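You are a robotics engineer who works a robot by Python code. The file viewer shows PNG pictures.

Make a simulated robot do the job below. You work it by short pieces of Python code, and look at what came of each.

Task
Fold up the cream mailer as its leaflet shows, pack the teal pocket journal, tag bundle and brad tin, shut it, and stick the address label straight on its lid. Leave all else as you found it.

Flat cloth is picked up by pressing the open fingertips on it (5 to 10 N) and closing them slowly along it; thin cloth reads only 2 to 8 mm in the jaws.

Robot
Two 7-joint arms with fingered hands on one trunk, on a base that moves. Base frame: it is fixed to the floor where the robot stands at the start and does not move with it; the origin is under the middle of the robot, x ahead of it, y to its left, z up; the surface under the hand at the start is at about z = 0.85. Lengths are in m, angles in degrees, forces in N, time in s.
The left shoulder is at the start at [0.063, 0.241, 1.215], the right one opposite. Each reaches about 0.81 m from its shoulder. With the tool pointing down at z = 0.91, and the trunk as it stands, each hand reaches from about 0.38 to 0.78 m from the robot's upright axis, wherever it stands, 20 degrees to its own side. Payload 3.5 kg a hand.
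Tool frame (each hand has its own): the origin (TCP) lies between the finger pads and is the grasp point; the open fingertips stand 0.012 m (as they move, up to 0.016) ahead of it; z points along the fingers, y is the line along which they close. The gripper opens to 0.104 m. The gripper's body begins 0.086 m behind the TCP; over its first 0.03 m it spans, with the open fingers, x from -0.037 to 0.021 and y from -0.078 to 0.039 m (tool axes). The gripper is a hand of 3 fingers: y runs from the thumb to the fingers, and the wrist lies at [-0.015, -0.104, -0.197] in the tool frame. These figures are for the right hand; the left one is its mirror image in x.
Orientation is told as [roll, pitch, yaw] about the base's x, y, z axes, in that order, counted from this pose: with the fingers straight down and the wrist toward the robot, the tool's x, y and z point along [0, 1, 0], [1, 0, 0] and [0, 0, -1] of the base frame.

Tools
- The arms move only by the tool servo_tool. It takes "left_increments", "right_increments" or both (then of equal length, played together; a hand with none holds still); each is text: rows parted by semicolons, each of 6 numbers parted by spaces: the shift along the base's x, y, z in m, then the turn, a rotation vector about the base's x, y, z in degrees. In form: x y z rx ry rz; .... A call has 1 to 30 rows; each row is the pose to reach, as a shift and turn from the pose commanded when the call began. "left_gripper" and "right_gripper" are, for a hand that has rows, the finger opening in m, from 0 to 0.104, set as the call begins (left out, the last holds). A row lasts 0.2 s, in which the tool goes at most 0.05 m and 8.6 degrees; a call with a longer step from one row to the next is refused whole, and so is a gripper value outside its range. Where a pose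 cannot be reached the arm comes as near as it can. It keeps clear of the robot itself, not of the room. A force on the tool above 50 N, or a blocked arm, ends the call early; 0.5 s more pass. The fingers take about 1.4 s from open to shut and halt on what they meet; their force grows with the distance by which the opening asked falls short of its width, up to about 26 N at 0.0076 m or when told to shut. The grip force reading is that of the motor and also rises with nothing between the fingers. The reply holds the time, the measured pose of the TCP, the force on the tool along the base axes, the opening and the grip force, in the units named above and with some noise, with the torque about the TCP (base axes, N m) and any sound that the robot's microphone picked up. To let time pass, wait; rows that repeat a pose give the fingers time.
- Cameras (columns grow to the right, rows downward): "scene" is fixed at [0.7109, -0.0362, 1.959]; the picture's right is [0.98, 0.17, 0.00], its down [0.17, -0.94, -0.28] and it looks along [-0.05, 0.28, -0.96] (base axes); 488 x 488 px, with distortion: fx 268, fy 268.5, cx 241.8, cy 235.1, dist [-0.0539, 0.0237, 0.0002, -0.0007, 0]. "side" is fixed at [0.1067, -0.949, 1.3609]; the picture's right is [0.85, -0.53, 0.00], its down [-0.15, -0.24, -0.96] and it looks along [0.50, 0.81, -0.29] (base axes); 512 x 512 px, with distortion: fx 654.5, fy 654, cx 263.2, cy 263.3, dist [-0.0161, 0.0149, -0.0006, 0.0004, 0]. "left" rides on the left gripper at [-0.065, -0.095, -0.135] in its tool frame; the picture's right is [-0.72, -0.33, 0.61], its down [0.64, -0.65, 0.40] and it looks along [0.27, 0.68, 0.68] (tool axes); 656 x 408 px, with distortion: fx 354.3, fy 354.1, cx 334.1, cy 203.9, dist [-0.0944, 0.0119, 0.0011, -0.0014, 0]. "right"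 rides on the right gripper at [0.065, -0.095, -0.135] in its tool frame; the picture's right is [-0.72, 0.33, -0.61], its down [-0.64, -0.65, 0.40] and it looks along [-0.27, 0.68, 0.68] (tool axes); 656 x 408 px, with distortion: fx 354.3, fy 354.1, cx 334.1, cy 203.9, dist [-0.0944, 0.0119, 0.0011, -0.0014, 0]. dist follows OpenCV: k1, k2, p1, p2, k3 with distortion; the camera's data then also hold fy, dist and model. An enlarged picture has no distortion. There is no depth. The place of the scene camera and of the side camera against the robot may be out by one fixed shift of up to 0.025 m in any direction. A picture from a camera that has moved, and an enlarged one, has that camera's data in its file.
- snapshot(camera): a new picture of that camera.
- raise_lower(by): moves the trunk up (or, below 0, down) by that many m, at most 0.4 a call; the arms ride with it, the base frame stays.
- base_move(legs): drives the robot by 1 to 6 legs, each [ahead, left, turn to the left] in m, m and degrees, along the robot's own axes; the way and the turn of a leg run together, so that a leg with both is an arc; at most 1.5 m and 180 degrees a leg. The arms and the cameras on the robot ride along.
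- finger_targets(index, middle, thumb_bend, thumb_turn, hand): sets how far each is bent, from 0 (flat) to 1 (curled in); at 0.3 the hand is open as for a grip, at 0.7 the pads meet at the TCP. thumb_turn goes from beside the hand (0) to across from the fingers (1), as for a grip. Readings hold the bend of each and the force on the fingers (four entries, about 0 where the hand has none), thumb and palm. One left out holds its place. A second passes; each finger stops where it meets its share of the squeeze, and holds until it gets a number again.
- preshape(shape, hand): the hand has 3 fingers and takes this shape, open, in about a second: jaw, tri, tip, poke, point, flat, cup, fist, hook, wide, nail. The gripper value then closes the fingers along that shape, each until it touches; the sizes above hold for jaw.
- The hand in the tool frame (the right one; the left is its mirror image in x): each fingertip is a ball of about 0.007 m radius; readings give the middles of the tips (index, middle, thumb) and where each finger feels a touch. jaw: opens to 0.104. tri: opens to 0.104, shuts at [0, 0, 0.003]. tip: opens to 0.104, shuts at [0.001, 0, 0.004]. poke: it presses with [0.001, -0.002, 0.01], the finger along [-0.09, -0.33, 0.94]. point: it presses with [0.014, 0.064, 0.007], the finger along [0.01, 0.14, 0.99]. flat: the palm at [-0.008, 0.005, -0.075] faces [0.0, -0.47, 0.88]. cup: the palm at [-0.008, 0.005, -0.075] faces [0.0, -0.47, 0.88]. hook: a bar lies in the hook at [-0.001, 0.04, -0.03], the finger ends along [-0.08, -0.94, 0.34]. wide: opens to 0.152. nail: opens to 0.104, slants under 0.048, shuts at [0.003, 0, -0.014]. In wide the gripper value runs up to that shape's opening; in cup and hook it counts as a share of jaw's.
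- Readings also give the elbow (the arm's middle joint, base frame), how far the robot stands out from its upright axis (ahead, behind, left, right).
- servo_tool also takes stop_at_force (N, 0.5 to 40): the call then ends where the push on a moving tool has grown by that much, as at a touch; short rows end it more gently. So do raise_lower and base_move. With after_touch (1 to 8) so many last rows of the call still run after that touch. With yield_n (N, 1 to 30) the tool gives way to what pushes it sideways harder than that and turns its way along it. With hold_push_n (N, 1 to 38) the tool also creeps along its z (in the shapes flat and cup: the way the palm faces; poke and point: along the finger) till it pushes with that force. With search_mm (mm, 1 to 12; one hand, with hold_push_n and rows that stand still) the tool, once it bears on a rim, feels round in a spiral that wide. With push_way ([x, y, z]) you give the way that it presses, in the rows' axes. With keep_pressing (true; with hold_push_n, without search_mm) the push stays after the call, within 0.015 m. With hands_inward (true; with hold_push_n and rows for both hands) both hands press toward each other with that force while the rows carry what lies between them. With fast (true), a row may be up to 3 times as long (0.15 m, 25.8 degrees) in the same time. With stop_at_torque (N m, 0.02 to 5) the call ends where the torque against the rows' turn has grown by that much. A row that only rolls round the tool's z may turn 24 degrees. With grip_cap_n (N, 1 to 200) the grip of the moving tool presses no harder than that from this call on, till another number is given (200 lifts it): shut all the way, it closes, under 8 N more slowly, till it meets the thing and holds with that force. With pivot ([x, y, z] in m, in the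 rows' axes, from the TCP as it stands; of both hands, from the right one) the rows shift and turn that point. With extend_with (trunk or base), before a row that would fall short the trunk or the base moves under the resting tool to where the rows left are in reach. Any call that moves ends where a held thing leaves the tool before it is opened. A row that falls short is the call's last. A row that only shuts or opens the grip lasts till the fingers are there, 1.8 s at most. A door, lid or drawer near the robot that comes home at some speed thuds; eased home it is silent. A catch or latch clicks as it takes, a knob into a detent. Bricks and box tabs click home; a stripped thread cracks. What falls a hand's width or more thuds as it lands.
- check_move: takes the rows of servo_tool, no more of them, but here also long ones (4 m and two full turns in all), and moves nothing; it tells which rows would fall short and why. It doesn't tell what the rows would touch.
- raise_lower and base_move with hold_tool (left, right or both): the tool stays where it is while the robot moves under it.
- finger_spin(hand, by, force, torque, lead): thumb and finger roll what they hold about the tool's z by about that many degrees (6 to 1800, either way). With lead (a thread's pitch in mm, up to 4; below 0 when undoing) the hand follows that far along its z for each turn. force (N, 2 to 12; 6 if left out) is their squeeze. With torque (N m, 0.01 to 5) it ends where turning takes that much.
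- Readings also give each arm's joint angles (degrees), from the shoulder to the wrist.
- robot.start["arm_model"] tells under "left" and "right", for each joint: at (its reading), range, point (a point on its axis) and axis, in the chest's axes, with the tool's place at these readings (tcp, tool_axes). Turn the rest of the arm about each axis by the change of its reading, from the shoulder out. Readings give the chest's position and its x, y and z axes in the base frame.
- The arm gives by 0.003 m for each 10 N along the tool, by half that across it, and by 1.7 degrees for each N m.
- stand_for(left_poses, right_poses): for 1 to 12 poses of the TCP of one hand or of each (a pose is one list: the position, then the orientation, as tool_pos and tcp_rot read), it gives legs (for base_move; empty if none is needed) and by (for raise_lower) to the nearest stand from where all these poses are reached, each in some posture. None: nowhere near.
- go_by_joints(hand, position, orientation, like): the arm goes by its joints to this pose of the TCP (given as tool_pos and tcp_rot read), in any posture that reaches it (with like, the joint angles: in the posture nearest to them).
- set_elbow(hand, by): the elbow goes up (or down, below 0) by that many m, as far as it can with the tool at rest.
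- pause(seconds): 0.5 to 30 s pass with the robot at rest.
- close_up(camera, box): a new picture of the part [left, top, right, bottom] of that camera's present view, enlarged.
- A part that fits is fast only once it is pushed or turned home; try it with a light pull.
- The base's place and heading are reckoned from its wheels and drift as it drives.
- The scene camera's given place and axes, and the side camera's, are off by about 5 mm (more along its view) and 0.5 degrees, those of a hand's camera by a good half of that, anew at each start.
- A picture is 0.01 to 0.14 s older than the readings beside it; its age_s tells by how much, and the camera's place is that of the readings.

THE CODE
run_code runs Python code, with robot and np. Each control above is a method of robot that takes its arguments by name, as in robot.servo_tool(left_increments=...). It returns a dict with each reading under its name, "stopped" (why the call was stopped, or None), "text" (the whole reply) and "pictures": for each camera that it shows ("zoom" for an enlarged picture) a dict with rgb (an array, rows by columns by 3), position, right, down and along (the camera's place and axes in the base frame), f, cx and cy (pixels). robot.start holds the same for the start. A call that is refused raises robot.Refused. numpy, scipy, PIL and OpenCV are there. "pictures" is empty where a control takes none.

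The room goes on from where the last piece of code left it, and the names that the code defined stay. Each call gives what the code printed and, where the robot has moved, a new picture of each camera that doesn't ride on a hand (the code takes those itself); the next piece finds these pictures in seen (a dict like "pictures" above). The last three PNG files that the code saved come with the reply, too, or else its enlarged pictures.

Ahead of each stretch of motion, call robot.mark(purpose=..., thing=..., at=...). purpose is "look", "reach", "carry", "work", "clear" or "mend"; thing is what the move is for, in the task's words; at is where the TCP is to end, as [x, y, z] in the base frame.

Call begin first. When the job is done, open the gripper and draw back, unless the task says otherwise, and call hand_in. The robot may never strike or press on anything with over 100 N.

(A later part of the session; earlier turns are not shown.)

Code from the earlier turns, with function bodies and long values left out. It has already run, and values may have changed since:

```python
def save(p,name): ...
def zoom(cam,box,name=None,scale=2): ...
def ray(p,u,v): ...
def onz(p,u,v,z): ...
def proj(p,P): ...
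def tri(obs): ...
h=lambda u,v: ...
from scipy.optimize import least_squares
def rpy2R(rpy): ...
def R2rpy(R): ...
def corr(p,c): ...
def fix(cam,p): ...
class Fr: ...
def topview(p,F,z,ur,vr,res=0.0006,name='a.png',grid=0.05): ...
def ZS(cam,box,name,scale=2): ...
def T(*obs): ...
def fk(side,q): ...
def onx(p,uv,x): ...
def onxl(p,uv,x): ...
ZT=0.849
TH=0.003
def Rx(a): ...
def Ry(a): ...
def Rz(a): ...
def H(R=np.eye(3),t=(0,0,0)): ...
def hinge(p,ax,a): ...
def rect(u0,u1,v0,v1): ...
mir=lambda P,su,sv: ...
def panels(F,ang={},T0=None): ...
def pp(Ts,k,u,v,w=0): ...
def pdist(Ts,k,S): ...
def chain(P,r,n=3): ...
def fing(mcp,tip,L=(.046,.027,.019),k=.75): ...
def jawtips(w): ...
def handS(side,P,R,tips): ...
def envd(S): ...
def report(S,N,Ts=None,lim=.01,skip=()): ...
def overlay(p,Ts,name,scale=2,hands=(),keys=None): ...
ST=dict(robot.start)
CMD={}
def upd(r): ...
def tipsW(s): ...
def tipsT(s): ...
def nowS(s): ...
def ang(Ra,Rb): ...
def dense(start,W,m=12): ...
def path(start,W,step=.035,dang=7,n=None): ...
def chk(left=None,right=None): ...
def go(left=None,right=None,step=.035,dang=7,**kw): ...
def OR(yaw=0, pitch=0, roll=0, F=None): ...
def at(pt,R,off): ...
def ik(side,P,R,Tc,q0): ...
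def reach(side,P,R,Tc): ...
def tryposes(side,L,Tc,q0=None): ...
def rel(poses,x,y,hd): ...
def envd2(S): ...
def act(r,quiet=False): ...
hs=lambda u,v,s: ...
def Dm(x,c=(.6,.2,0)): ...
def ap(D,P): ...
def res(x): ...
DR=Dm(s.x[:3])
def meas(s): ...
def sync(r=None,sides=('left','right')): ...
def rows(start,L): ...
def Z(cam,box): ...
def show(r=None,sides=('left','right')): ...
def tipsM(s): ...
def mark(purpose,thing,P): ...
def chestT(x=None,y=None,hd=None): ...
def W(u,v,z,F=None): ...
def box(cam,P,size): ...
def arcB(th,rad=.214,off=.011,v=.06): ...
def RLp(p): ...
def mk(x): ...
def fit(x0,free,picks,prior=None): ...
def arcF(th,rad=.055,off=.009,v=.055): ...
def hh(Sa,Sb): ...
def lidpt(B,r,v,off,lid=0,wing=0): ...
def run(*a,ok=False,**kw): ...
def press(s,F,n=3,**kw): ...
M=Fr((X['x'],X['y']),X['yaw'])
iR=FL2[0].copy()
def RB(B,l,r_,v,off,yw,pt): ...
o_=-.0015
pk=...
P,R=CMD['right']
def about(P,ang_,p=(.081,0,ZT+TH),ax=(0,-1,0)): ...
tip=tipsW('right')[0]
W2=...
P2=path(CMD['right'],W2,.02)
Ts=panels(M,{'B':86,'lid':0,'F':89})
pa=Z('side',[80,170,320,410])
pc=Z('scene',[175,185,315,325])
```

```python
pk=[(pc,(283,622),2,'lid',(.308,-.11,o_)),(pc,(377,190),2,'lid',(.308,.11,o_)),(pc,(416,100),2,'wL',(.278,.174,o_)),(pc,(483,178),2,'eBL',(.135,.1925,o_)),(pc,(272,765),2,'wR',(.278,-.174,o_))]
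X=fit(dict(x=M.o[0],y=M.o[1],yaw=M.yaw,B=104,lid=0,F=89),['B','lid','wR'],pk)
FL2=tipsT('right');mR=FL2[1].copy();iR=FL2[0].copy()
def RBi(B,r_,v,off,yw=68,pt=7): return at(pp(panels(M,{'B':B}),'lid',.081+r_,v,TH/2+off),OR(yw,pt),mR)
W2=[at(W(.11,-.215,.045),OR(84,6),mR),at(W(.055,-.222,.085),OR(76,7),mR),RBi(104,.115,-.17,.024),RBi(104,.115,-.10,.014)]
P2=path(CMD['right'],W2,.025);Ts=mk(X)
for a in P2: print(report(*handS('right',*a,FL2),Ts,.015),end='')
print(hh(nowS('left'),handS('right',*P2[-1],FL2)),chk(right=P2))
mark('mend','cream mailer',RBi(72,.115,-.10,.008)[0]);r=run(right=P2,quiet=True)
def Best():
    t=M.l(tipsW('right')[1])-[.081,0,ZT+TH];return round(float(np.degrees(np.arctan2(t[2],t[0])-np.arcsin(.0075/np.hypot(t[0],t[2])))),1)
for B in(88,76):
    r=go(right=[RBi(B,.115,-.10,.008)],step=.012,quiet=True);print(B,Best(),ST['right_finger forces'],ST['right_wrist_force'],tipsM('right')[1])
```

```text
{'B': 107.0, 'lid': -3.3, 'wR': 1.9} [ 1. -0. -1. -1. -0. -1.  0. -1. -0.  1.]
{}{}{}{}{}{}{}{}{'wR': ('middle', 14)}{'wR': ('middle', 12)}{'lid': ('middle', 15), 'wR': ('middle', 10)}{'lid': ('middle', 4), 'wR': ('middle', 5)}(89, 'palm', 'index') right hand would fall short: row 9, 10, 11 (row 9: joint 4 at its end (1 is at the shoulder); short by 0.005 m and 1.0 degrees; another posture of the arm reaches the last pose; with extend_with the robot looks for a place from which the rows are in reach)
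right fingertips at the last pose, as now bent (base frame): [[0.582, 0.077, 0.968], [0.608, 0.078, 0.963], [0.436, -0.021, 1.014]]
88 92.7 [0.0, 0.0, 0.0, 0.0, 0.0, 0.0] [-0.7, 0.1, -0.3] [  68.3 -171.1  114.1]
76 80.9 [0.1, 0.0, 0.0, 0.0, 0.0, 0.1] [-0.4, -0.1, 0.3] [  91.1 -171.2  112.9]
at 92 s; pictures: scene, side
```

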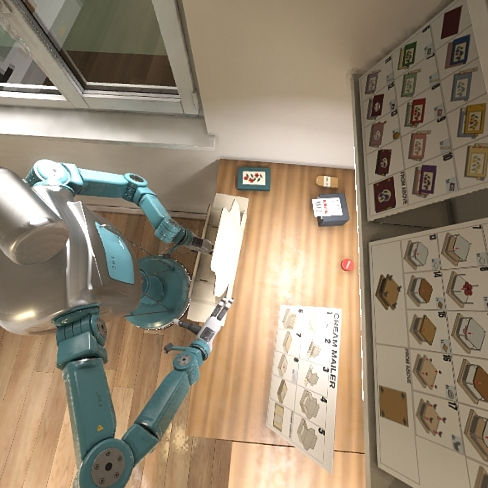

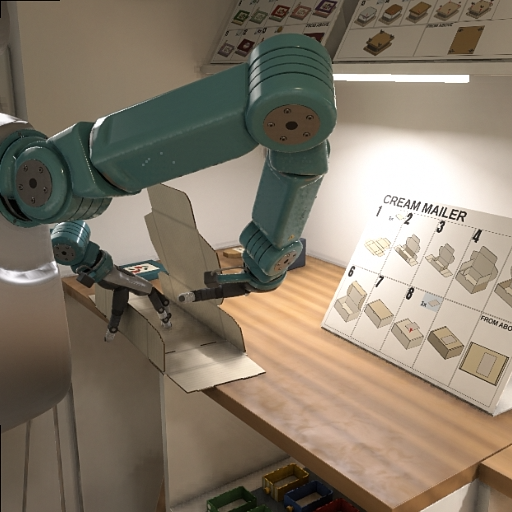

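```python
show();print(ST['right_joint angles'],ST['left_joint angles'],ST['stands out'],ST['robot x, y, heading'],tipsM('right'))
sync(sides=['right'])
_run2=run
def run(left=None,right=None,nocheck=False,**kw):
    if not nocheck:
        n=max(len(L) for L in(left,right) if L)
        pad=lambda L:(list(L)+[L[-1]]*(n-len(L)))[:30] if L else None
        t=chk(left=pad(left),right=pad(right))
        if 'fall short' in t: raise RuntimeError(t)
    return _run2(left=left,right=right,**kw)
FLL=FL2.copy()
def keyposes(sv):
    s='right' if sv<0 else 'left';m=np.array([sv*.0119,.1077,-.0217]);y=-sv
    return s,[('earB0',at(W(.095,sv*.17,.03),OR(y*88,5),m)),('earB1',at(W(.04,sv*.09,.03),OR(y*80,5),m)),('earF0',at(W(-.095,sv*.17,.03),OR(y*85,0),m)),('earF1',at(W(-.04,sv*.09,.03),OR(y*100,0),m)),
      ('S0',at(W(-.05,sv*.25,-.015),OR(y*85,10),m)),('S1',at(W(0,sv*.13,.135),OR(y*88,0),m)),('pin0',(W(0,sv*.098,.083),OR(y*90,50))),('pin1',(W(0,sv*.115,.03),OR(y*90,0)))]
for SB in[(.128,.02,32),(.13,.01,12),(.10,.0,5),(.13,-.02,0)]:
    Tc=chestT(*SB);print(SB,'Lhold',reach('left',*meas('left'),Tc)[0],'Rback',reach('right',*RBi(104,.115,-.10,.014,80),Tc)[0])
    for sv in(-1,1):
        s,K=keyposes(sv);print('  ',s,[(n,reach(s,*p,Tc)[0]) for n,p in K])
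print([(n,report(*handS('left',*p,FLL),None,.06)) for n,p in keyposes(1)[1]])
```

```text
t 92.0 stopped: None
   left_still pressing with 20
   left_touch [None, [0.0087, 0.0626, 0.0127], None]
  left uvz [-52.7  -1.   11. ] F [-4.2, 0.0, 20.3] w 0.0984 ff [0.0, 20.4, 0.0, 0.0, 0.1, 0.0] el [0.2  0.37 0.97] err [ 2.3 -0.3  5.8] 0.7
  right uvz [  43.5 -263.5   80.6] F [-0.4, -0.1, 0.3] w 0.1677 ff [0.1, 0.0, 0.0, 0.0, 0.0, 0.1] el [ 0.49 -0.37  1.32] err [ -9.9 -71.3  -4.2] 0.6
[-0.3, 114.5, -35.4, 132.0, 142.7, 3.7, -58.5] [41.8, 9.3, -65.5, 107.1, 12.0, -79.6, 39.3] [0.49, 0.24, 0.328, 0.594] [0.1289, 0.0112, 32.0] [[  65.2 -174.   117.4]
 [  91.1 -171.2  112.9]
 [ -76.4 -276.7  163.6]]
(0.128, 0.02, 32) Lhold 0.393 Rback 0.286
   right [('earB0', 0.4), ('earB1', 0.322), ('earF0', 0.226), ('earF1', 0.31), ('S0', 0.347), ('S1', 0.264), ('pin0', 0.365), ('pin1', 0.332)]
   left [('earB0', 0.717), ('earB1', 0.606), ('earF0', 0.541), ('earF1', 0.591), ('S0', 0.665), ('S1', 0.587), ('pin0', 0.636), ('pin1', 0.574)]
(0.13, 0.01, 12) Lhold 0.316 Rback 0.355
   right [('earB0', 0.455), ('earB1', 0.387), ('earF0', 0.271), ('earF1', 0.379), ('S0', 0.368), ('S1', 0.333), ('pin0', 0.425), ('pin1', 0.412)]
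   left [('earB0', 0.641), ('earB1', 0.53), ('earF0', 0.475), ('earF1', 0.514), ('S0', 0.606), ('S1', 0.509), ('pin0', 0.562), ('pin1', 0.491)]
(0.1, 0.0, 5) Lhold 0.313 Rback 0.413
   right [('earB0', 0.509), ('earB1', 0.442), ('earF0', 0.321), ('earF1', 0.435), ('S0', 0.406), ('S1', 0.393), ('pin0', 0.476), ('pin1', 0.469)]
   left [('earB0', 0.647), ('earB1', 0.536), ('earF0', 0.484), ('earF1', 0.519), ('S0', 0.615), ('S1', 0.516), ('pin0', 0.567), ('pin1', 0.494)]
(0.13, -0.02, 0) Lhold 0.269 Rback 0.411
   right [('earB0', 0.501), ('earB1', 0.441), ('earF0', 0.317), ('earF1', 0.435), ('S0', 0.395), ('S1', 0.39), ('pin0', 0.475), ('pin1', 0.473)]
   left [('earB0', 0.62), ('earB1', 0.508), ('earF0', 0.469), ('earF1', 0.49), ('S0', 0.604), ('S1', 0.489), ('pin0', 0.54), ('pin1', 0.458)]
[('earB0', {'wall': ('wrist', 11), 'table': ('middle', 20)}), ('earB1', {'table': ('middle', 20)}), ('earF0', {'wall': ('wrist', -29), 'table': ('middle', 35)}), ('earF1', {'table': ('middle', 20)}), ('S0', {'wall': ('wrist', -96), 'table': ('middle', -8)}), ('S1', {'wall': ('wrist', 56)}), ('pin0', {}), ('pin1', {'table': ('middle', 42)})]
at 92 s; pictures: none, as the robot has not moved
```

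```python
mark('mend','cream mailer',meas('right')[0])
r=act(robot.base_move(legs=[[0.0,0.0,-22]],hold_tool='both'))
print(ST['right_joint angles'],ST['left_joint angles'],ST['stands out'],ST['robot x, y, heading'],tipsM('right'),tipsM('left'))
Ts=mk(X)
pc=Z('scene',[175,185,315,325]);overlay(pc,Ts,'a.png',hands=[nowS('right')[0][[9,19,29]]],keys=['base','F','IR','IL','SR'])
pa=Z('right',[0,0,656,408]);overlay(pa,Ts,'b.png',scale=1.5,keys=['base','F','IR','eFR','SR'])
pb=Z('left',[0,0,656,408]);overlay(pb,Ts,'c.png',scale=1.5,keys=['base','F','IR','eFR','SR'])
```

```text
t 96.2 stopped: None
   left_still pressing with 20
   left_touch [None, [0.0089, 0.0621, 0.0126], [-0.0105, -0.0231, -0.0648]]
  left uvz [-54.2   2.4  10.9] F [-2.4, -1.8, 20.2] w 0.1023 ff [0.1, 20.1, 0.1, 0.0, 0.4, 0.1] el [0.24 0.42 0.97] err [0.8 3.1 5.7] 1.1
  right uvz [  45.1 -257.2   80.5] F [1.1, 0.2, 0.8] w 0.1677 ff [0.1, 0.0, 0.0, 0.1, 0.0, 0.0] el [ 0.47 -0.37  1.31] err [ 1.7  6.3 -0.1] 0.5
[-51.1, 135.2, 25.1, 116.2, 144.9, -0.8, -49.7] [30.9, 30.7, -55.0, 127.0, 7.0, -86.7, 51.5] [0.533, 0.24, 0.446, 0.522] [0.1288, 0.0128, 10.8] [[  66.1 -167.3  117. ]
 [  91.9 -164.3  112.4]
 [ -74.5 -271.1  163.7]] [[   4.1   -3.    11.3]
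 [   4.5   13.9   10.6]
 [-114.2    2.8    6.3]]
at 96 s; pictures: scene, side, a.png, b.png, c.png
```

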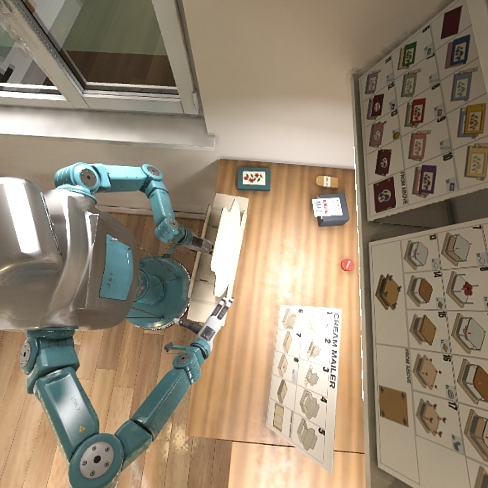

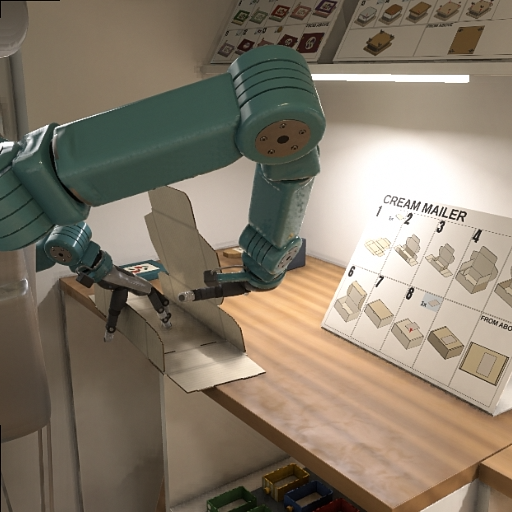

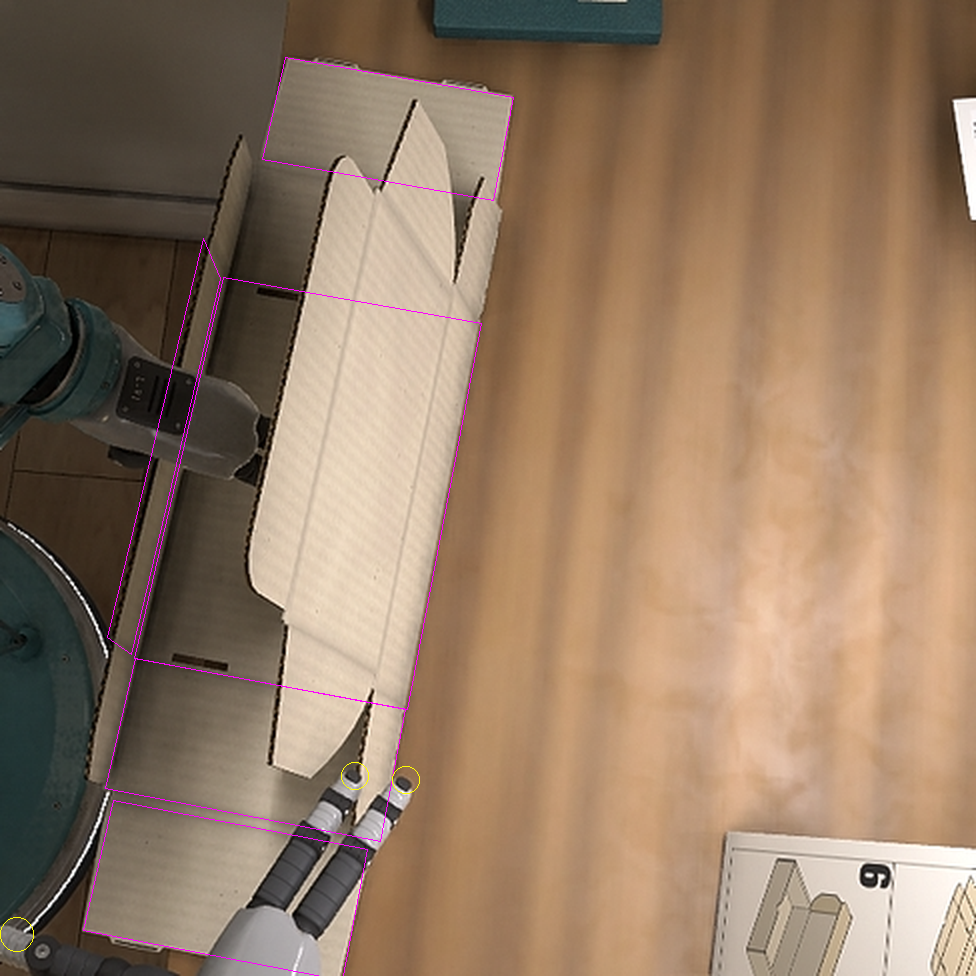

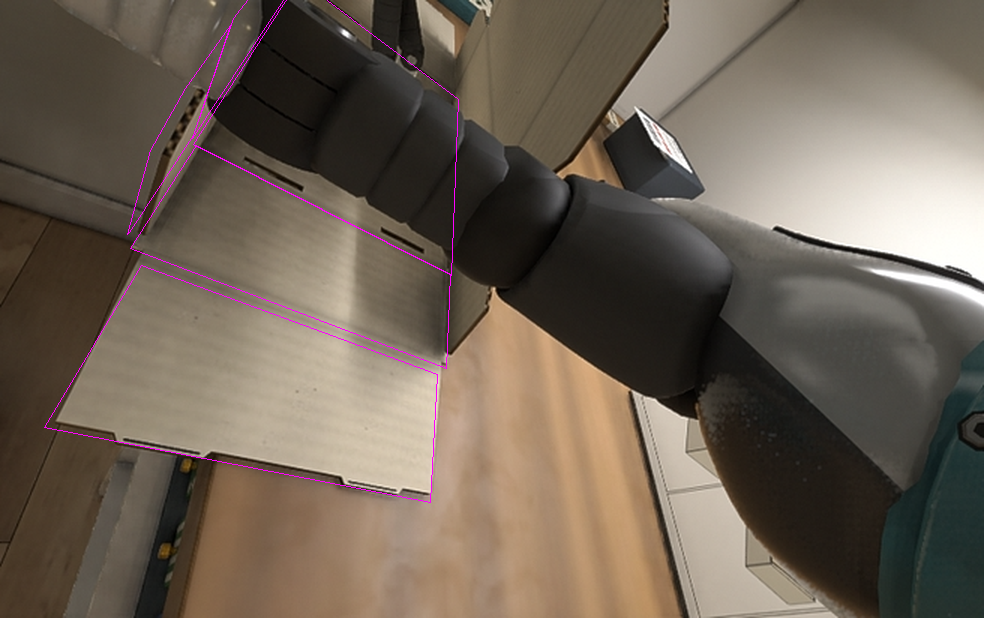

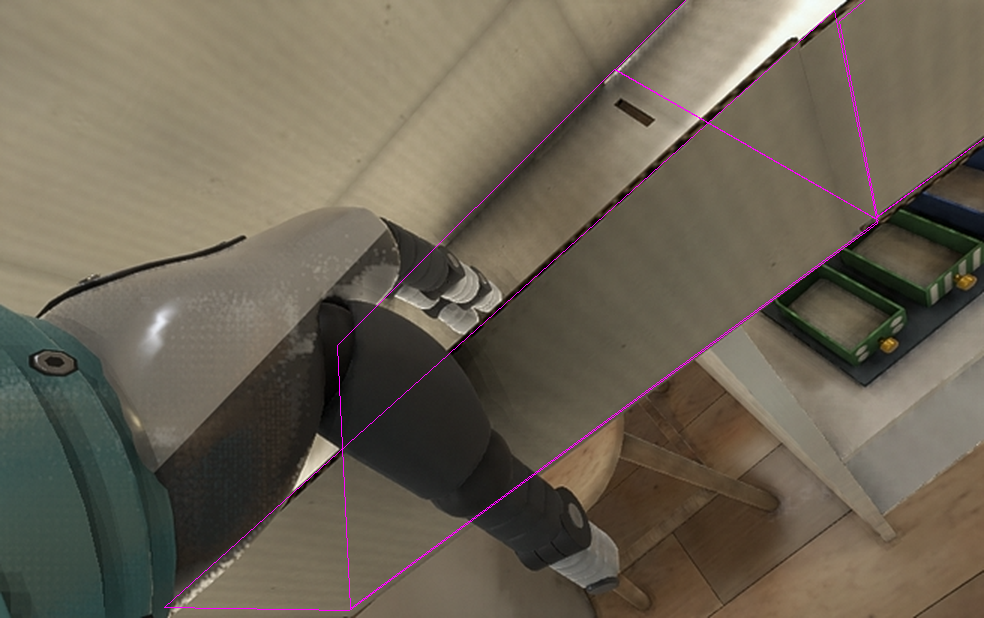

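```python
def refit(hobs,fobs,dz=True):
    # hobs: (pic,uv,scale,world point) of hand cameras; fobs: (pic,uv,scale,believed point) of fixed cameras
    global DR
    def res(x):
        D=Dm(x);Di=np.linalg.inv(D);r=[]
        for p,uv,s_,P in hobs: r+=list((proj(p,ap(Di,P))[0]-hs(*uv,s_))/1.5)
        for p,uv,s_,P in fobs: r+=list((proj(p,ap(D,P))[0]-hs(*uv,s_))/1.5)
        return np.r_[r,x[2]/.5,x[3]/.001]
    s=least_squares(res,np.zeros(4),x_scale=[.001,.001,.1,.001],loss='soft_l1');print(s.x,res(s.x).round(1))
    D=Dm(s.x[:3]);DR=D@DR
    for k in CMD: CMD[k]=(ap(D,CMD[k][0]),D[:3,:3]@CMD[k][1])
tr=tipsW('right')
refit([(pa,(57,423),1.5,W(-.074,-.2715,TH)),(pa,(428,494),1.5,W(.074,-.2715,TH)),(pa,(273,173),1.5,W(-.042,-.1145,TH)),(pa,(402,240),1.5,W(.042,-.1145,TH)),(pb,(634,112),1.5,W(.042,-.1145,TH))],[(pc,(353,777),2,tr[0]),(pc,(402,786),2,tr[1])])
r=act(robot.set_elbow(hand='right',by=-0.16));print(ST['right_joint angles'],r['text'][:200])
```

```text
[ 0.0017 -0.0041 -0.6837  0.0018] [-0.8 -0.8  2.5 -0.4  0.6  1.   0.6  0.6  2.  -2.8 -0.2  2.5  0.5  1.1 -1.4  1.8]
t 98.0 stopped: None
   left_still pressing with 20
   left_touch [None, [0.0085, 0.0619, 0.0111], [-0.0087, -0.0232, -0.0652]]
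   right hand out of reach, approached as far as the arm can row 1
  left uvz [-52.4   0.4   8.8] F [-2.8, -1.6, 21.3] w 0.1022 ff [0.0, 21.1, 0.0, 0.0, 0.6, 0.0] el [0.24 0.41 0.97] err [1.1 4.2 3.6] 0.9
  right uvz [  43.6 -261.5   80. ] F [0.8, 0.6, 0.4] w 0.1677 ff [0.0, 0.0, 0.1, 0.0, 0.1, 0.1] el [ 0.45 -0.42  1.25] err [ 1.8  6.2 -0.6] 0.6
[-65.5, 122.9, 47.1, 116.1, 87.5, -16.9, -1.2] t: 98.0
left_tool_pos: [0.5174, 0.1849, 0.8593]
left_tcp_rot: [0.2, -3.3, -0.9]
left_wrist_force: [-2.8, -1.6, 21.3]
left_still pressing with: 20
left_ft_torque: [0.18, -1.35, -0.05]
left_width: 0.102
at 98 s; pictures: scene, side
```

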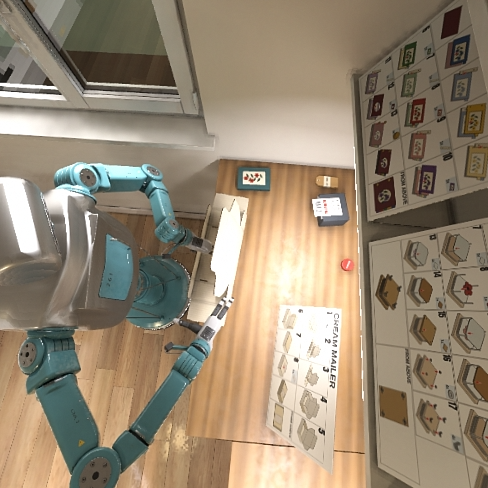

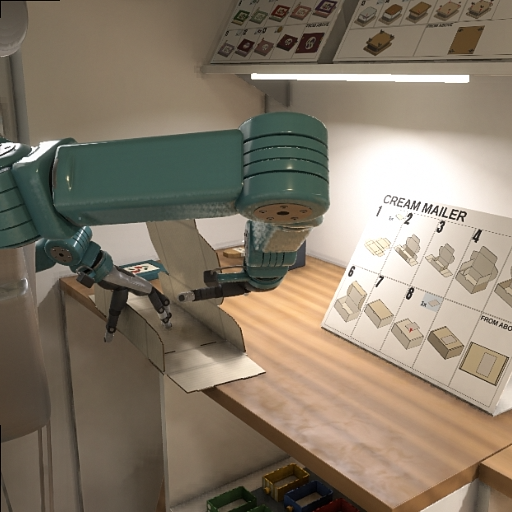

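```python
sync(sides=['right']);Tc=chestT();Ts=mk(X)
def jpath(side,qa,qb,tips,n=11):
    for t in np.linspace(0,1,n):
        q=np.array(qa)*(1-t)+np.array(qb)*t;p,r_,pts_,_=fk(side,q);P=ap(Tc,p);R=Tc[:3,:3]@r_
        print(round(t,1),(M.l(P)-[0,0,ZT]).round(3),ap(Tc,pts_[3]).round(2),report(*handS(side,P,R,tips),Ts,.03))
qa=np.array(ST['right_joint angles'])
P0=at(W(.06,-.30,.16),OR(76,7),mR)
q0,e,el=ik('right',*P0,Tc,qa);print(q0.round(0),e,el,chk(right=[P0]))
P1=at(W(.03,-.26,.14),OR(76,7),mR)
qb,e,el=ik('right',*P1,Tc,[60,60,-70,110,100,-40,-30]);print(qb.round(0),e,el)
jpath('right',q0,qb,FL2)
```

```text
[-61.  95.  56. 114. 122. -46. -53.] 1.8427144096862708e-06 [ 0.3476 -0.4886  1.2182] every row is in reach
right fingertips at the last pose, as now bent (base frame): [[0.601, -0.121, 1.017], [0.626, -0.117, 1.012], [0.471, -0.241, 1.063]]
[ 60.  84. -67. 123. 106. -43. -39.] 7.931627001623407e-06 [ 0.3471 -0.4877  1.1878]
0.0 [ 0.025 -0.398  0.128] [ 0.35 -0.49  1.22] {}
0.1 [ 0.023 -0.407  0.127] [ 0.34 -0.49  1.22] {}
0.2 [ 0.02  -0.413  0.125] [ 0.33 -0.49  1.22] {}
0.3 [ 0.017 -0.416  0.123] [ 0.33 -0.5   1.22] {}
0.4 [ 0.013 -0.415  0.12 ] [ 0.32 -0.5   1.21] {}
0.5 [ 0.01  -0.41   0.116] [ 0.32 -0.5   1.21] {}
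0.6 [ 0.007 -0.402  0.114] [ 0.32 -0.5   1.2 ] {}
0.7 [ 0.004 -0.392  0.111] [ 0.33 -0.5   1.19] {}
0.8 [ 0.001 -0.381  0.11 ] [ 0.33 -0.49  1.19] {}
0.9 [-0.002 -0.369  0.109] [ 0.34 -0.49  1.19] {}
1.0 [-0.005 -0.358  0.108] [ 0.35 -0.49  1.19] {}
at 98 s; pictures: scene, side
```

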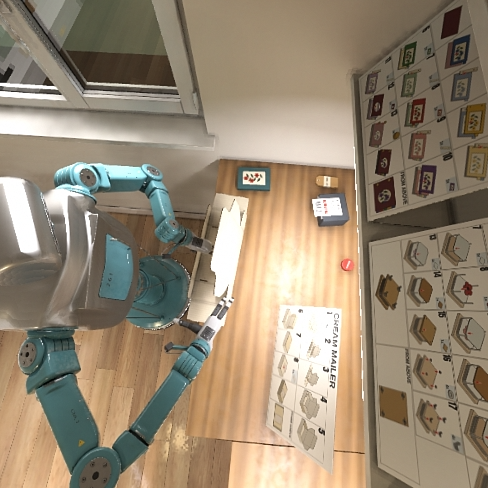

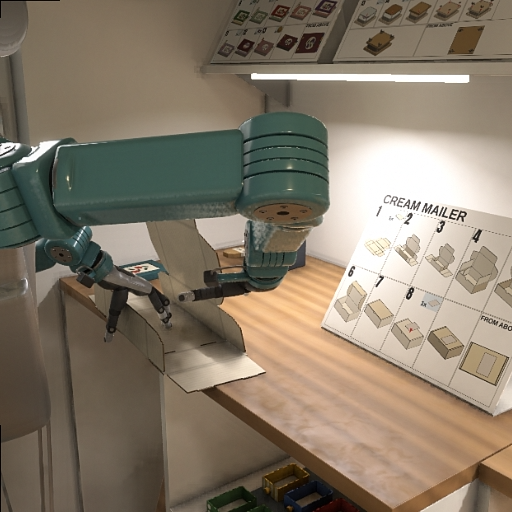

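```python
P1=at(W(.035,-.215,.125),OR(74,7),mR)
for like in([60,60,-70,110,100,-40,-30],[45,60,-55,110,100,-50,-40]):
    qb,e,el=ik('right',*P1,Tc,like);print(qb.round(0),e,el)
    jpath('right',qa,qb,FL2,9)
```

```text
[ 62.  76. -70. 125.  91. -41. -22.] 2.1140574279163893e-05 [ 0.3772 -0.4709  1.1658]
0.0 [ 0.044 -0.261  0.081] [ 0.46 -0.41  1.25] {'wR': ('index', 11)}
0.1 [ 0.066 -0.339  0.096] [ 0.42 -0.44  1.28] {}
0.2 [ 0.07  -0.402  0.107] [ 0.39 -0.46  1.29] {}
0.4 [ 0.062 -0.441  0.11 ] [ 0.35 -0.48  1.28] {}
0.5 [ 0.048 -0.452  0.104] [ 0.33 -0.49  1.25] {}
0.6 [ 0.035 -0.436  0.095] [ 0.32 -0.5   1.22] {}
0.8 [ 0.023 -0.401  0.089] [ 0.33 -0.5   1.19] {}
0.9 [ 0.011 -0.355  0.089] [ 0.35 -0.49  1.17] {}
1.0 [-0.003 -0.312  0.093] [ 0.38 -0.47  1.17] {}
[ 47.  74. -53. 125.  89. -46. -22.] 1.5246083967595681e-05 [ 0.3713 -0.4693  1.1447]
0.0 [ 0.044 -0.261  0.081] [ 0.46 -0.41  1.25] {'wR': ('index', 11)}
0.1 [ 0.065 -0.335  0.094] [ 0.43 -0.44  1.27] {}
0.2 [ 0.069 -0.394  0.105] [ 0.39 -0.46  1.28] {}
0.4 [ 0.061 -0.432  0.108] [ 0.36 -0.48  1.27] {}
0.5 [ 0.048 -0.445  0.103] [ 0.33 -0.49  1.25] {}
0.6 [ 0.035 -0.434  0.095] [ 0.32 -0.5   1.22] {}
0.8 [ 0.023 -0.402  0.089] [ 0.33 -0.49  1.19] {}
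0.9 [ 0.011 -0.359  0.088] [ 0.34 -0.49  1.16] {}
1.0 [-0.003 -0.312  0.093] [ 0.37 -0.47  1.14] {}
at 98 s; pictures: none, as the robot has not moved
```

```python
def gbj(s,pose,like):
    Di=np.linalg.inv(DR)
    r=robot.go_by_joints(hand=s,position=[float(a) for a in ap(Di,pose[0])],orientation=[float(a) for a in R2rpy(Di[:3,:3]@pose[1])],like=[float(a) for a in like])
    upd(r);CMD[s]=pose;act(r);sync(sides=[s]);print(ST[s+'_joint angles']);return r
mark('mend','cream mailer',P1[0])
r=gbj('right',P1,qb)
def RBi(B,r_,v,off,yw=74,pt=7): return at(pp(panels(M,{'B':B}),'lid',.081+r_,v,TH/2+off),OR(yw,pt),mR)
W2=[RBi(106,.115,-.17,.022),RBi(106,.115,-.105,.013),RBi(90,.115,-.10,.008)]
P2=path(CMD['right'],W2,.02)
r=run(right=P2,quiet=True);print(Best(),ST['right_finger forces'],tipsM('right')[1],ST['right_joint angles'])
r=go(right=[RBi(76,.115,-.10,.008)],step=.012,quiet=True);print(Best(),ST['right_finger forces'],tipsM('right')[1],ST['right_joint angles'])
```

```text
t 102.6 stopped: None
   left_still pressing with 20
   left_touch [None, [0.0089, 0.062, 0.0109], None]
  left uvz [-52.3   0.4   9.1] F [-1.9, -1.9, 21.6] w 0.0959 ff [0.0, 20.5, 0.0, 0.0, 0.2, 0.1] el [0.25 0.42 0.97] err [1.2 4.2 3.9] 0.9
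  right uvz [  -3.7 -311.9   93.6] F [-1.0, 0.5, 0.1] w 0.1675 ff [0.1, 0.0, 0.1, 0.0, 0.1, 0.0] el [ 0.37 -0.47  1.14] err [-0.3 -0.2  0.4] 0.2
[43.9, 73.5, -49.1, 124.7, 88.4, -47.1, -22.4]
90.7 [0.0, 0.2, 0.1, 0.0, 0.1, 0.0] [ 72.2 -99.1 115.9] [55.0, 47.7, -56.2, 114.0, 71.1, -57.2, -7.9]
76.4 [0.0, 0.5, 0.0, 0.0, 0.0, 0.1] [101.  -98.2 117.1] [56.9, 45.4, -55.8, 107.0, 74.5, -57.5, -13.6]
at 106 s; pictures: scene, side
```

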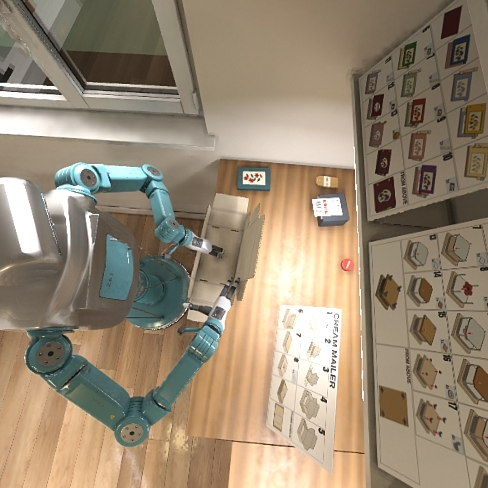

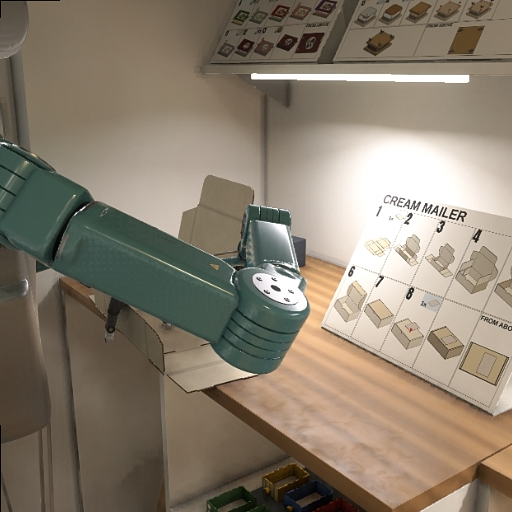

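```python
r=go(right=[RBi(62,.115,-.10,.008)],step=.014,quiet=True);print(Best(),ST['right_finger forces'],tipsM('right')[1])
r=go(right=[RBi(80,.115,-.10,.008),RBi(98,.115,-.105,.008)],step=.018,quiet=True);print(Best(),ST['right_finger forces'],tipsM('right')[1])
pc=Z('scene',[175,185,315,325]);overlay(pc,panels(M,{'B':88,'F':89}),'a.png',keys=['B','lid','wL','wR','tuck','eBL'])
```

```text
61.0 [0.1, 0.7, 0.0, 0.1, 0.0, 0.0] [130.9 -98.3 108.5]
98.7 [0.0, 0.0, 0.1, 0.0, 0.0, 0.0] [  55.8 -104.5  118.1]
at 111 s; pictures: scene, side, a.png
```

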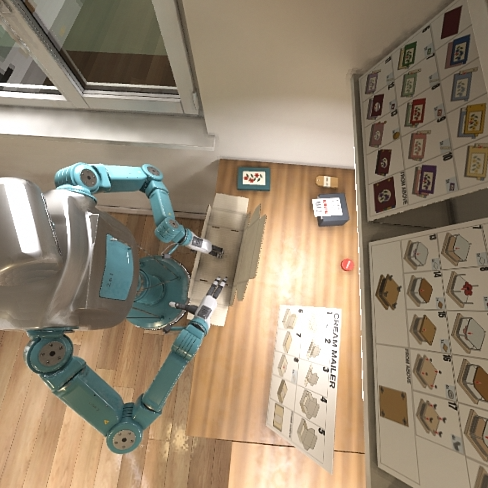

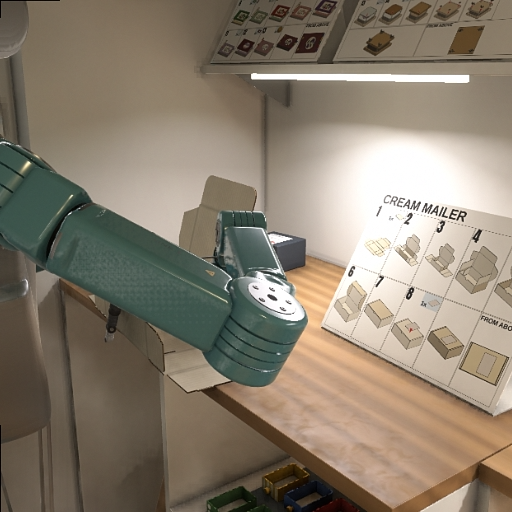

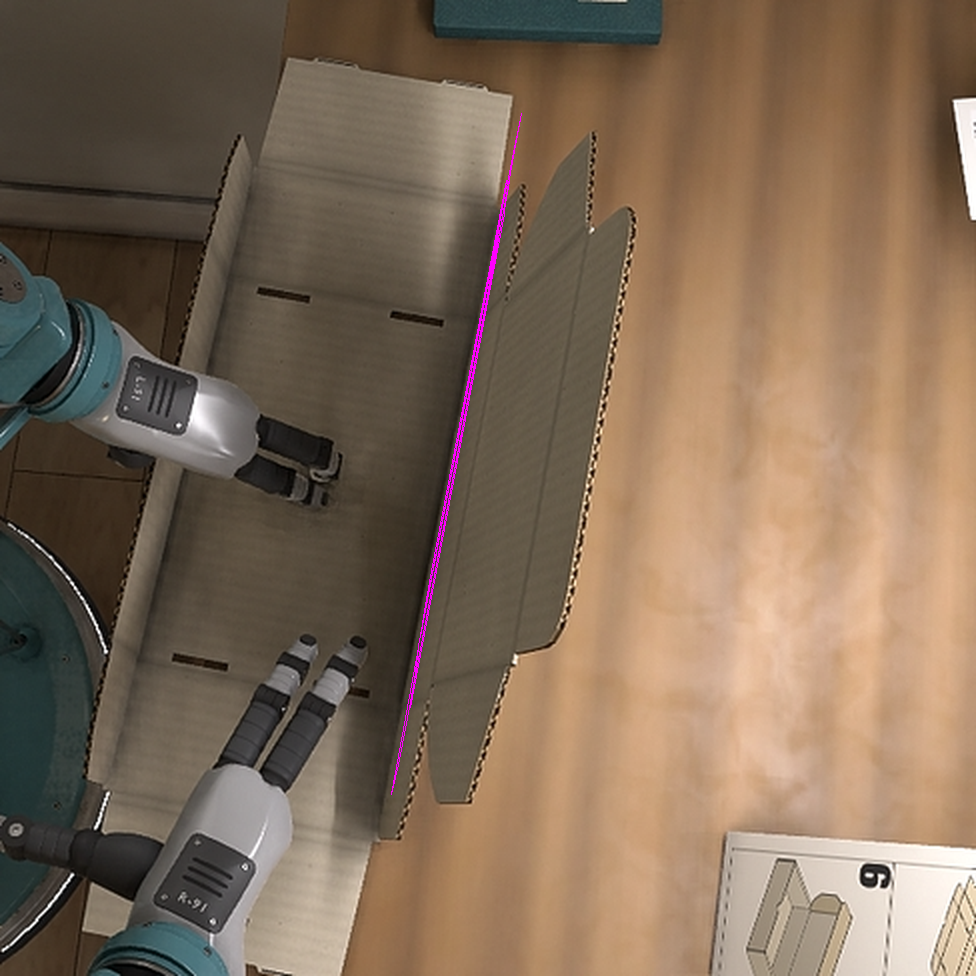

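```python
def tipsOf(s):
    t=np.array(ST[s+'_fingertips'],float);return t[0],t[1]
def earpose(s,key,al,wall,yw,pt,smid=.053,r_=.027,off=.008,tp=None):
    sv=1 if key[-1]=='L' else -1;su=1 if key[1]=='B' else -1
    Ts=panels(M,{key[1]:wall,key:al});Tm=Ts[key];n=-Tm[:3,2]
    R=OR(yw,pt);i_,m_=tp if tp is not None else tipsOf(s);mid=(i_+m_)/2
    c=pp(Ts,key,su*(.081+r_),sv*(.118+smid),-TH/2)
    lead=min((R@(i_-mid))@n,(R@(m_-mid))@n)
    return at(c+n*(off-lead),R,mid)
tpR=(iR,mR)
W1=[at(W(.065,-.19,.10),OR(78,7),mR),at(W(.095,-.222,.055),OR(84,6),mR),earpose('right','eBR',0,76,90,5,smid=.085,off=.016,tp=tpR),earpose('right','eBR',0,76,92,5,smid=.055,off=.014,tp=tpR)]
P1=path(CMD['right'],W1,.025);Ts=panels(M,{'B':75,'F':89})
for a in P1: print(report(*handS('right',*a,FL2),Ts,.012),end='')
W2=[earpose('right','eBR',al,88,yw,5,tp=tpR) for al,yw in((12,92),(35,90),(60,86),(85,80),(105,74),(120,68))]
P2=path(P1[-1],W2,.014)
for al,a in zip((12,35,60,85,105,120),W2): print(al,report(*handS('right',*a,FL2),panels(M,{'B':88,'F':89,'eBR':al}),.012),hh(nowS('left'),handS('right',*a,FL2)))
print(chk(right=P1+P2))
```

```text
{}{}{}{}{}{}{}{}{}{'eBR': ('index', 11)}{'eBR': ('index', 4)}12 {'eBR': ('index', 1)} (175, 'index', 'middle')
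35 {'eBR': ('index', 1)} (160, 'index', 'middle')
60 {'eBR': ('index', 1)} (138, 'index', 'middle')
85 {'eBR': ('middle', 1)} (117, 'index', 'middle')
105 {'eBR': ('middle', 1)} (102, 'index', 'index')
120 {'eBR': ('middle', 1)} (88, 'index', 'index')
every row is in reach
right fingertips at the last pose, as now bent (base frame): [[0.583, 0.075, 0.885], [0.609, 0.076, 0.881], [0.439, -0.023, 0.937]]
at 111 s; pictures: scene, side
```

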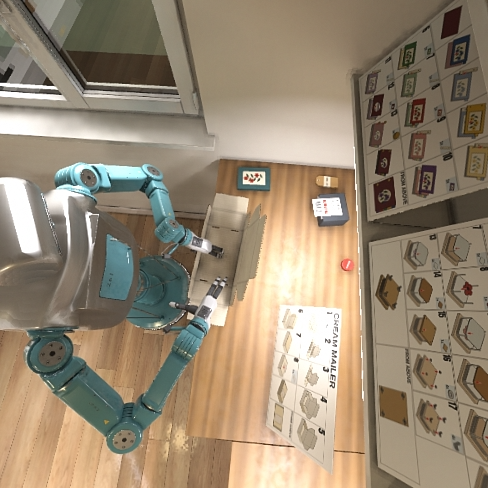

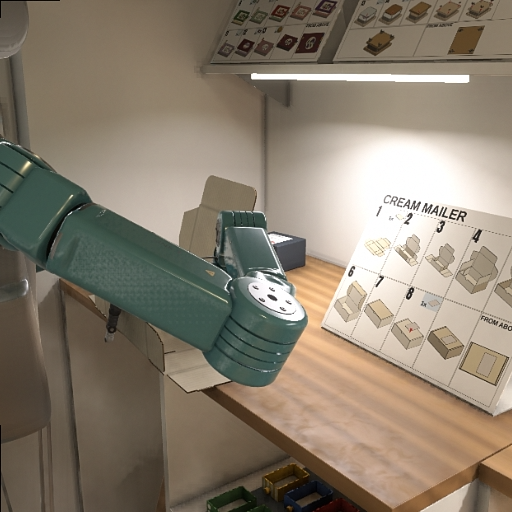

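```python
mark('reach','cream mailer',P1[-1][0]);r=run(right=P1,quiet=True)
mark('work','cream mailer',P2[-1][0]);r=run(right=P2);print(tipsM('right'))
pc=Z('scene',[185,245,265,325]);overlay(pc,panels(M,{'B':88,'F':89,'eBR':120}),'a.png',keys=['B','eBR','eFR','F'])
W3=[earpose('right','eBR',95,88,74,5,tp=tpR),at(W(.005,-.175,.03),OR(80,3),mR)]
mark('clear','cream mailer',W3[-1][0]);r=go(right=W3,step=.025,quiet=True)
pc=Z('scene',[185,245,265,325]);overlay(pc,panels(M,{'B':88,'F':89,'eBR':80}),'b.png',keys=['B','eBR','eFR','F'])
```

```text
t 116.7 stopped: None
   left_still pressing with 20
   left_touch [None, [0.0094, 0.0631, 0.0106], [-0.0089, -0.0232, -0.0654]]
   right_touch [None, [-0.0128, 0.1137, -0.0178], None]
  left uvz [-52.5   0.5   9. ] F [-1.1, -1.6, 19.5] w 0.0969 ff [0.0, 19.8, 0.0, 0.0, 0.2, 0.1] el [0.24 0.42 0.97] err [1.  4.3 3.8] 0.9
  right uvz [  -9.6 -201.2   -0.6] F [-0.9, -1.1, -0.5] w 0.1679 ff [0.0, 1.2, 0.0, 0.0, 0.0, 0.0] el [ 0.41 -0.39  1.04] err [-0.6 -1.7 -1.9] 0.3
[[  14.8 -110.4   32.5]
 [  38.1 -107.7   29.8]
 [-129.4 -210.7   85.2]]
at 118 s; pictures: scene, side, a.png, b.png
```

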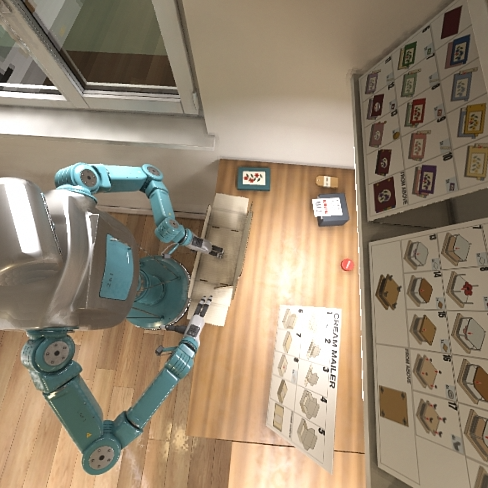

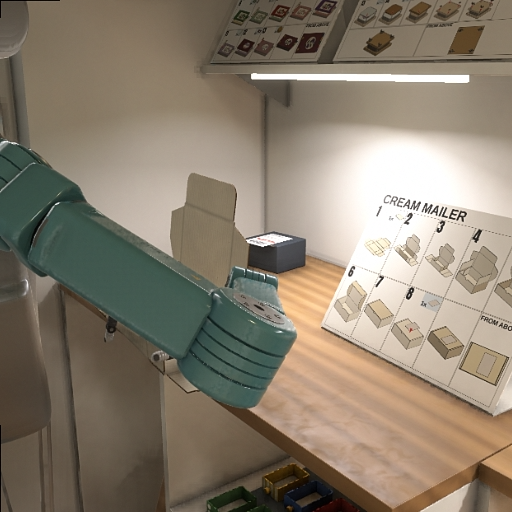

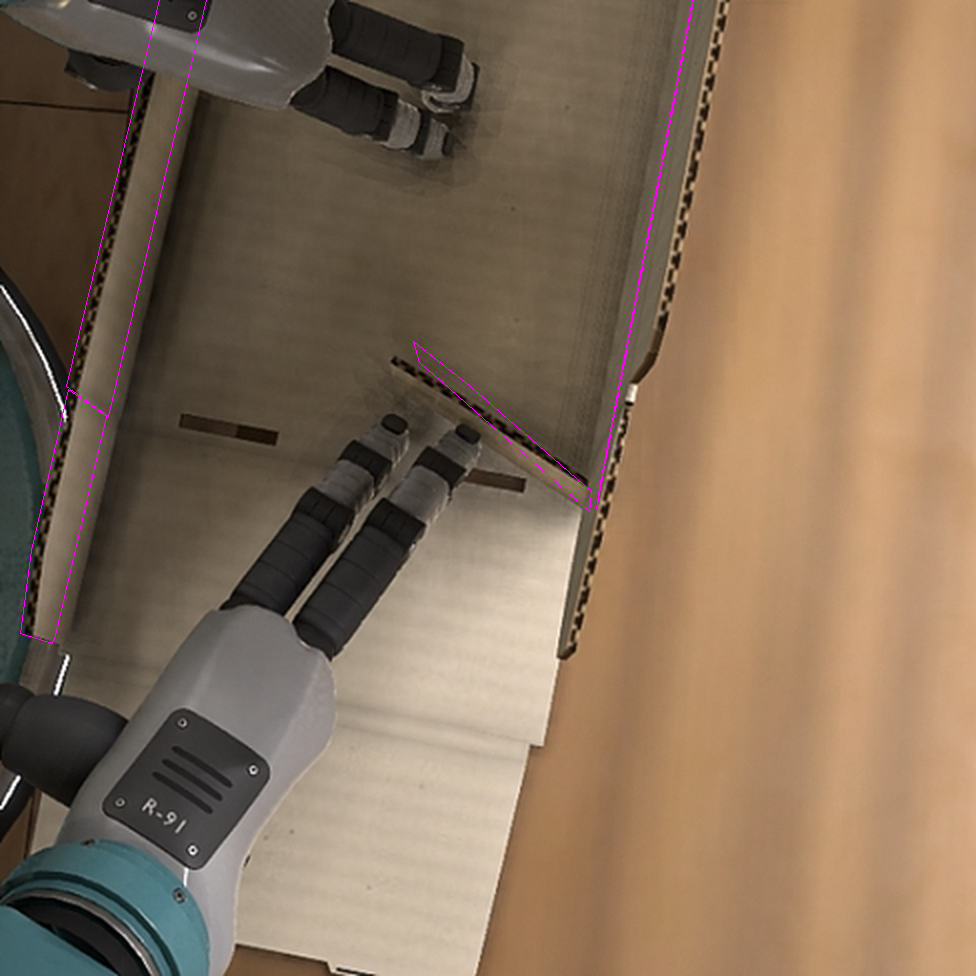

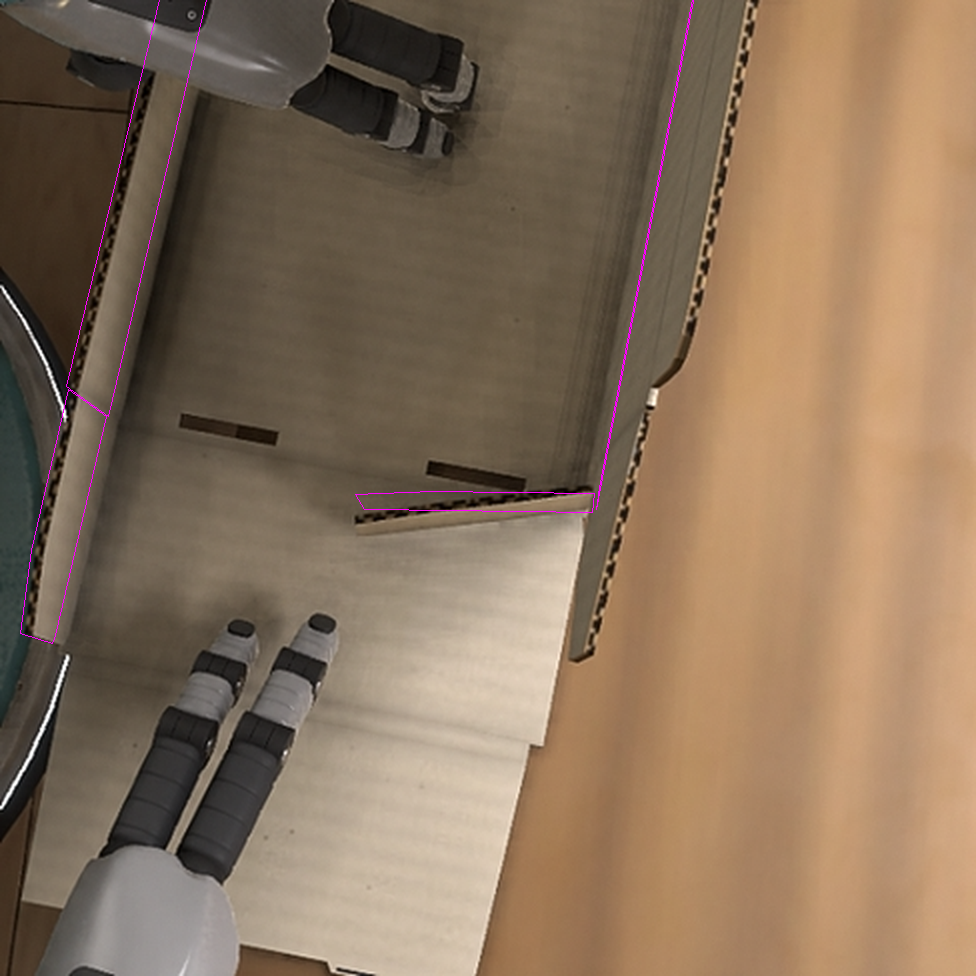

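```python
A={'B':85,'F':90,'eBR':74}
W1=[at(W(-.03,-.218,.032),OR(82,3),mR),at(W(-.085,-.222,.032),OR(82,2),mR),earpose('right','eFR',0,90,82,2,smid=.062,off=.014,tp=tpR)]
P1=path(CMD['right'],W1,.022);Ts=panels(M,A)
for a in P1: print(report(*handS('right',*a,FL2),Ts,.012),end='')
als=((12,82),(35,86),(60,92),(85,99),(105,106),(122,112))
W2=[earpose('right','eFR',al,89,yw,3,smid=.058,r_=.025,tp=tpR) for al,yw in als]
P2=path(P1[-1],W2,.014)
for (al,_),a in zip(als,W2): print(al,report(*handS('right',*a,FL2),panels(M,{**A,'eFR':al}),.012),hh(nowS('left'),handS('right',*a,FL2)))
print(chk(right=P1+P2))
```

```text
{}{}{}{}{}{}{'eFR': ('middle', 6)}{'eFR': ('middle', 7)}12 {'eFR': ('middle', 1)} (143, 'cam', 'index')
35 {'eFR': ('middle', 1)} (153, 'cam', 'index')
60 {'eFR': ('middle', 1)} (141, 'index', 'middle')
85 {'eFR': ('middle', 1)} (114, 'index', 'middle')
105 {'eFR': ('middle', 1), 'eBR': ('middle', 6)} (90, 'index', 'middle')
122 {'eFR': ('middle', 1), 'eBR': ('middle', -1)} (70, 'index', 'middle')
every row is in reach
right fingertips at the last pose, as now bent (base frame): [[0.536, 0.076, 0.882], [0.554, 0.094, 0.877], [0.5, -0.094, 0.94]]
at 120 s; pictures: scene, side
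```

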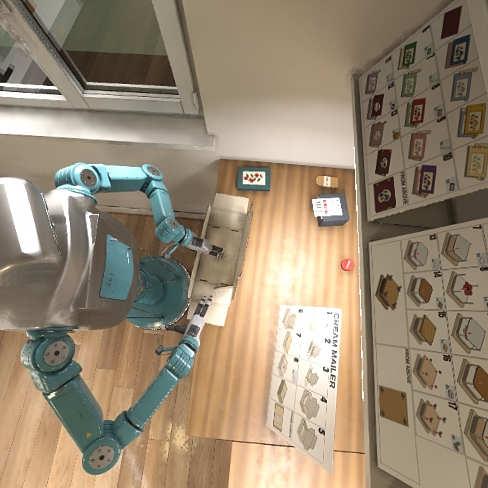

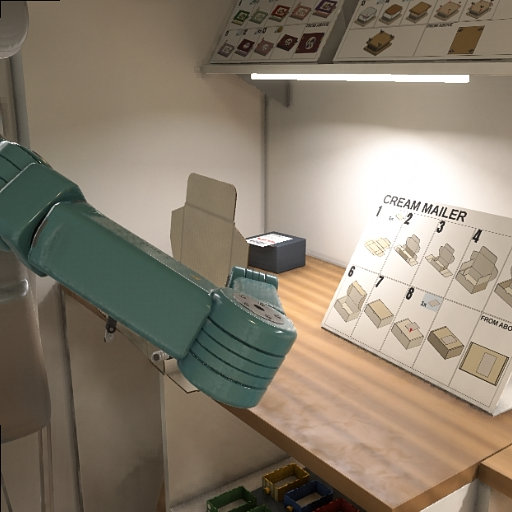

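```python
als=((12,82,.06),(35,86,.056),(60,92,.05),(85,97,.046),(105,101,.044),(123,104,.042))
W2=[earpose('right','eFR',al,89,yw,3,smid=sm,r_=.025,tp=tpR) for al,yw,sm in als]
P2=path(P1[-1],W2,.014)
print(report(*handS('right',*W2[-1],FL2),panels(M,{**A,'eFR':123}),.02))
mark('reach','cream mailer',P1[-1][0]);r=run(right=P1,quiet=True)
mark('work','cream mailer',P2[-1][0]);r=run(right=P2);print(tipsM('right'))
pc=Z('scene',[185,245,265,325]);overlay(pc,panels(M,{**A,'eFR':120}),'a.png',keys=['B','eBR','eFR','F'],scale=1.3)
W3=[earpose('right','eFR',98,89,99,3,smid=.046,tp=tpR),at(W(-.03,-.185,.03),OR(93,4),mR)]
mark('clear','cream mailer',W3[-1][0]);r=go(right=W3,step=.025,quiet=True)
pc=Z('scene',[185,245,265,325]);overlay(pc,panels(M,{**A,'eFR':76}),'b.png',keys=['B','eBR','eFR','F','SR','IR'])
```

```text
{'table': ('middle', 19), 'base': ('middle', 16), 'eFR': ('middle', 1)}
t 125.2 stopped: None
   left_still pressing with 20
   left_touch [None, [0.0091, 0.0621, 0.0116], [-0.0087, -0.0239, -0.0646]]
   right_touch [None, [-0.0132, 0.1087, -0.0109], None]
  left uvz [-52.3   0.7   8.8] F [-0.6, -1.9, 19.5] w 0.0961 ff [0.0, 19.4, 0.1, 0.1, 0.5, 0.1] el [0.24 0.42 0.97] err [1.2 4.5 3.6] 1.0
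  right uvz [ -12.1 -204.4    0.6] F [-0.3, -1.9, -0.4] w 0.1675 ff [0.0, 0.8, 0.1, 0.1, 0.0, 0.0] el [ 0.44 -0.36  1.06] err [ 1.8 -2.2 -1. ] 0.4
[[ -46.2 -115.2   31.3]
 [ -19.8 -103.4   19.1]
 [-104.5 -279.2   88.2]]
at 127 s; pictures: scene, side, a.png, b.png
```

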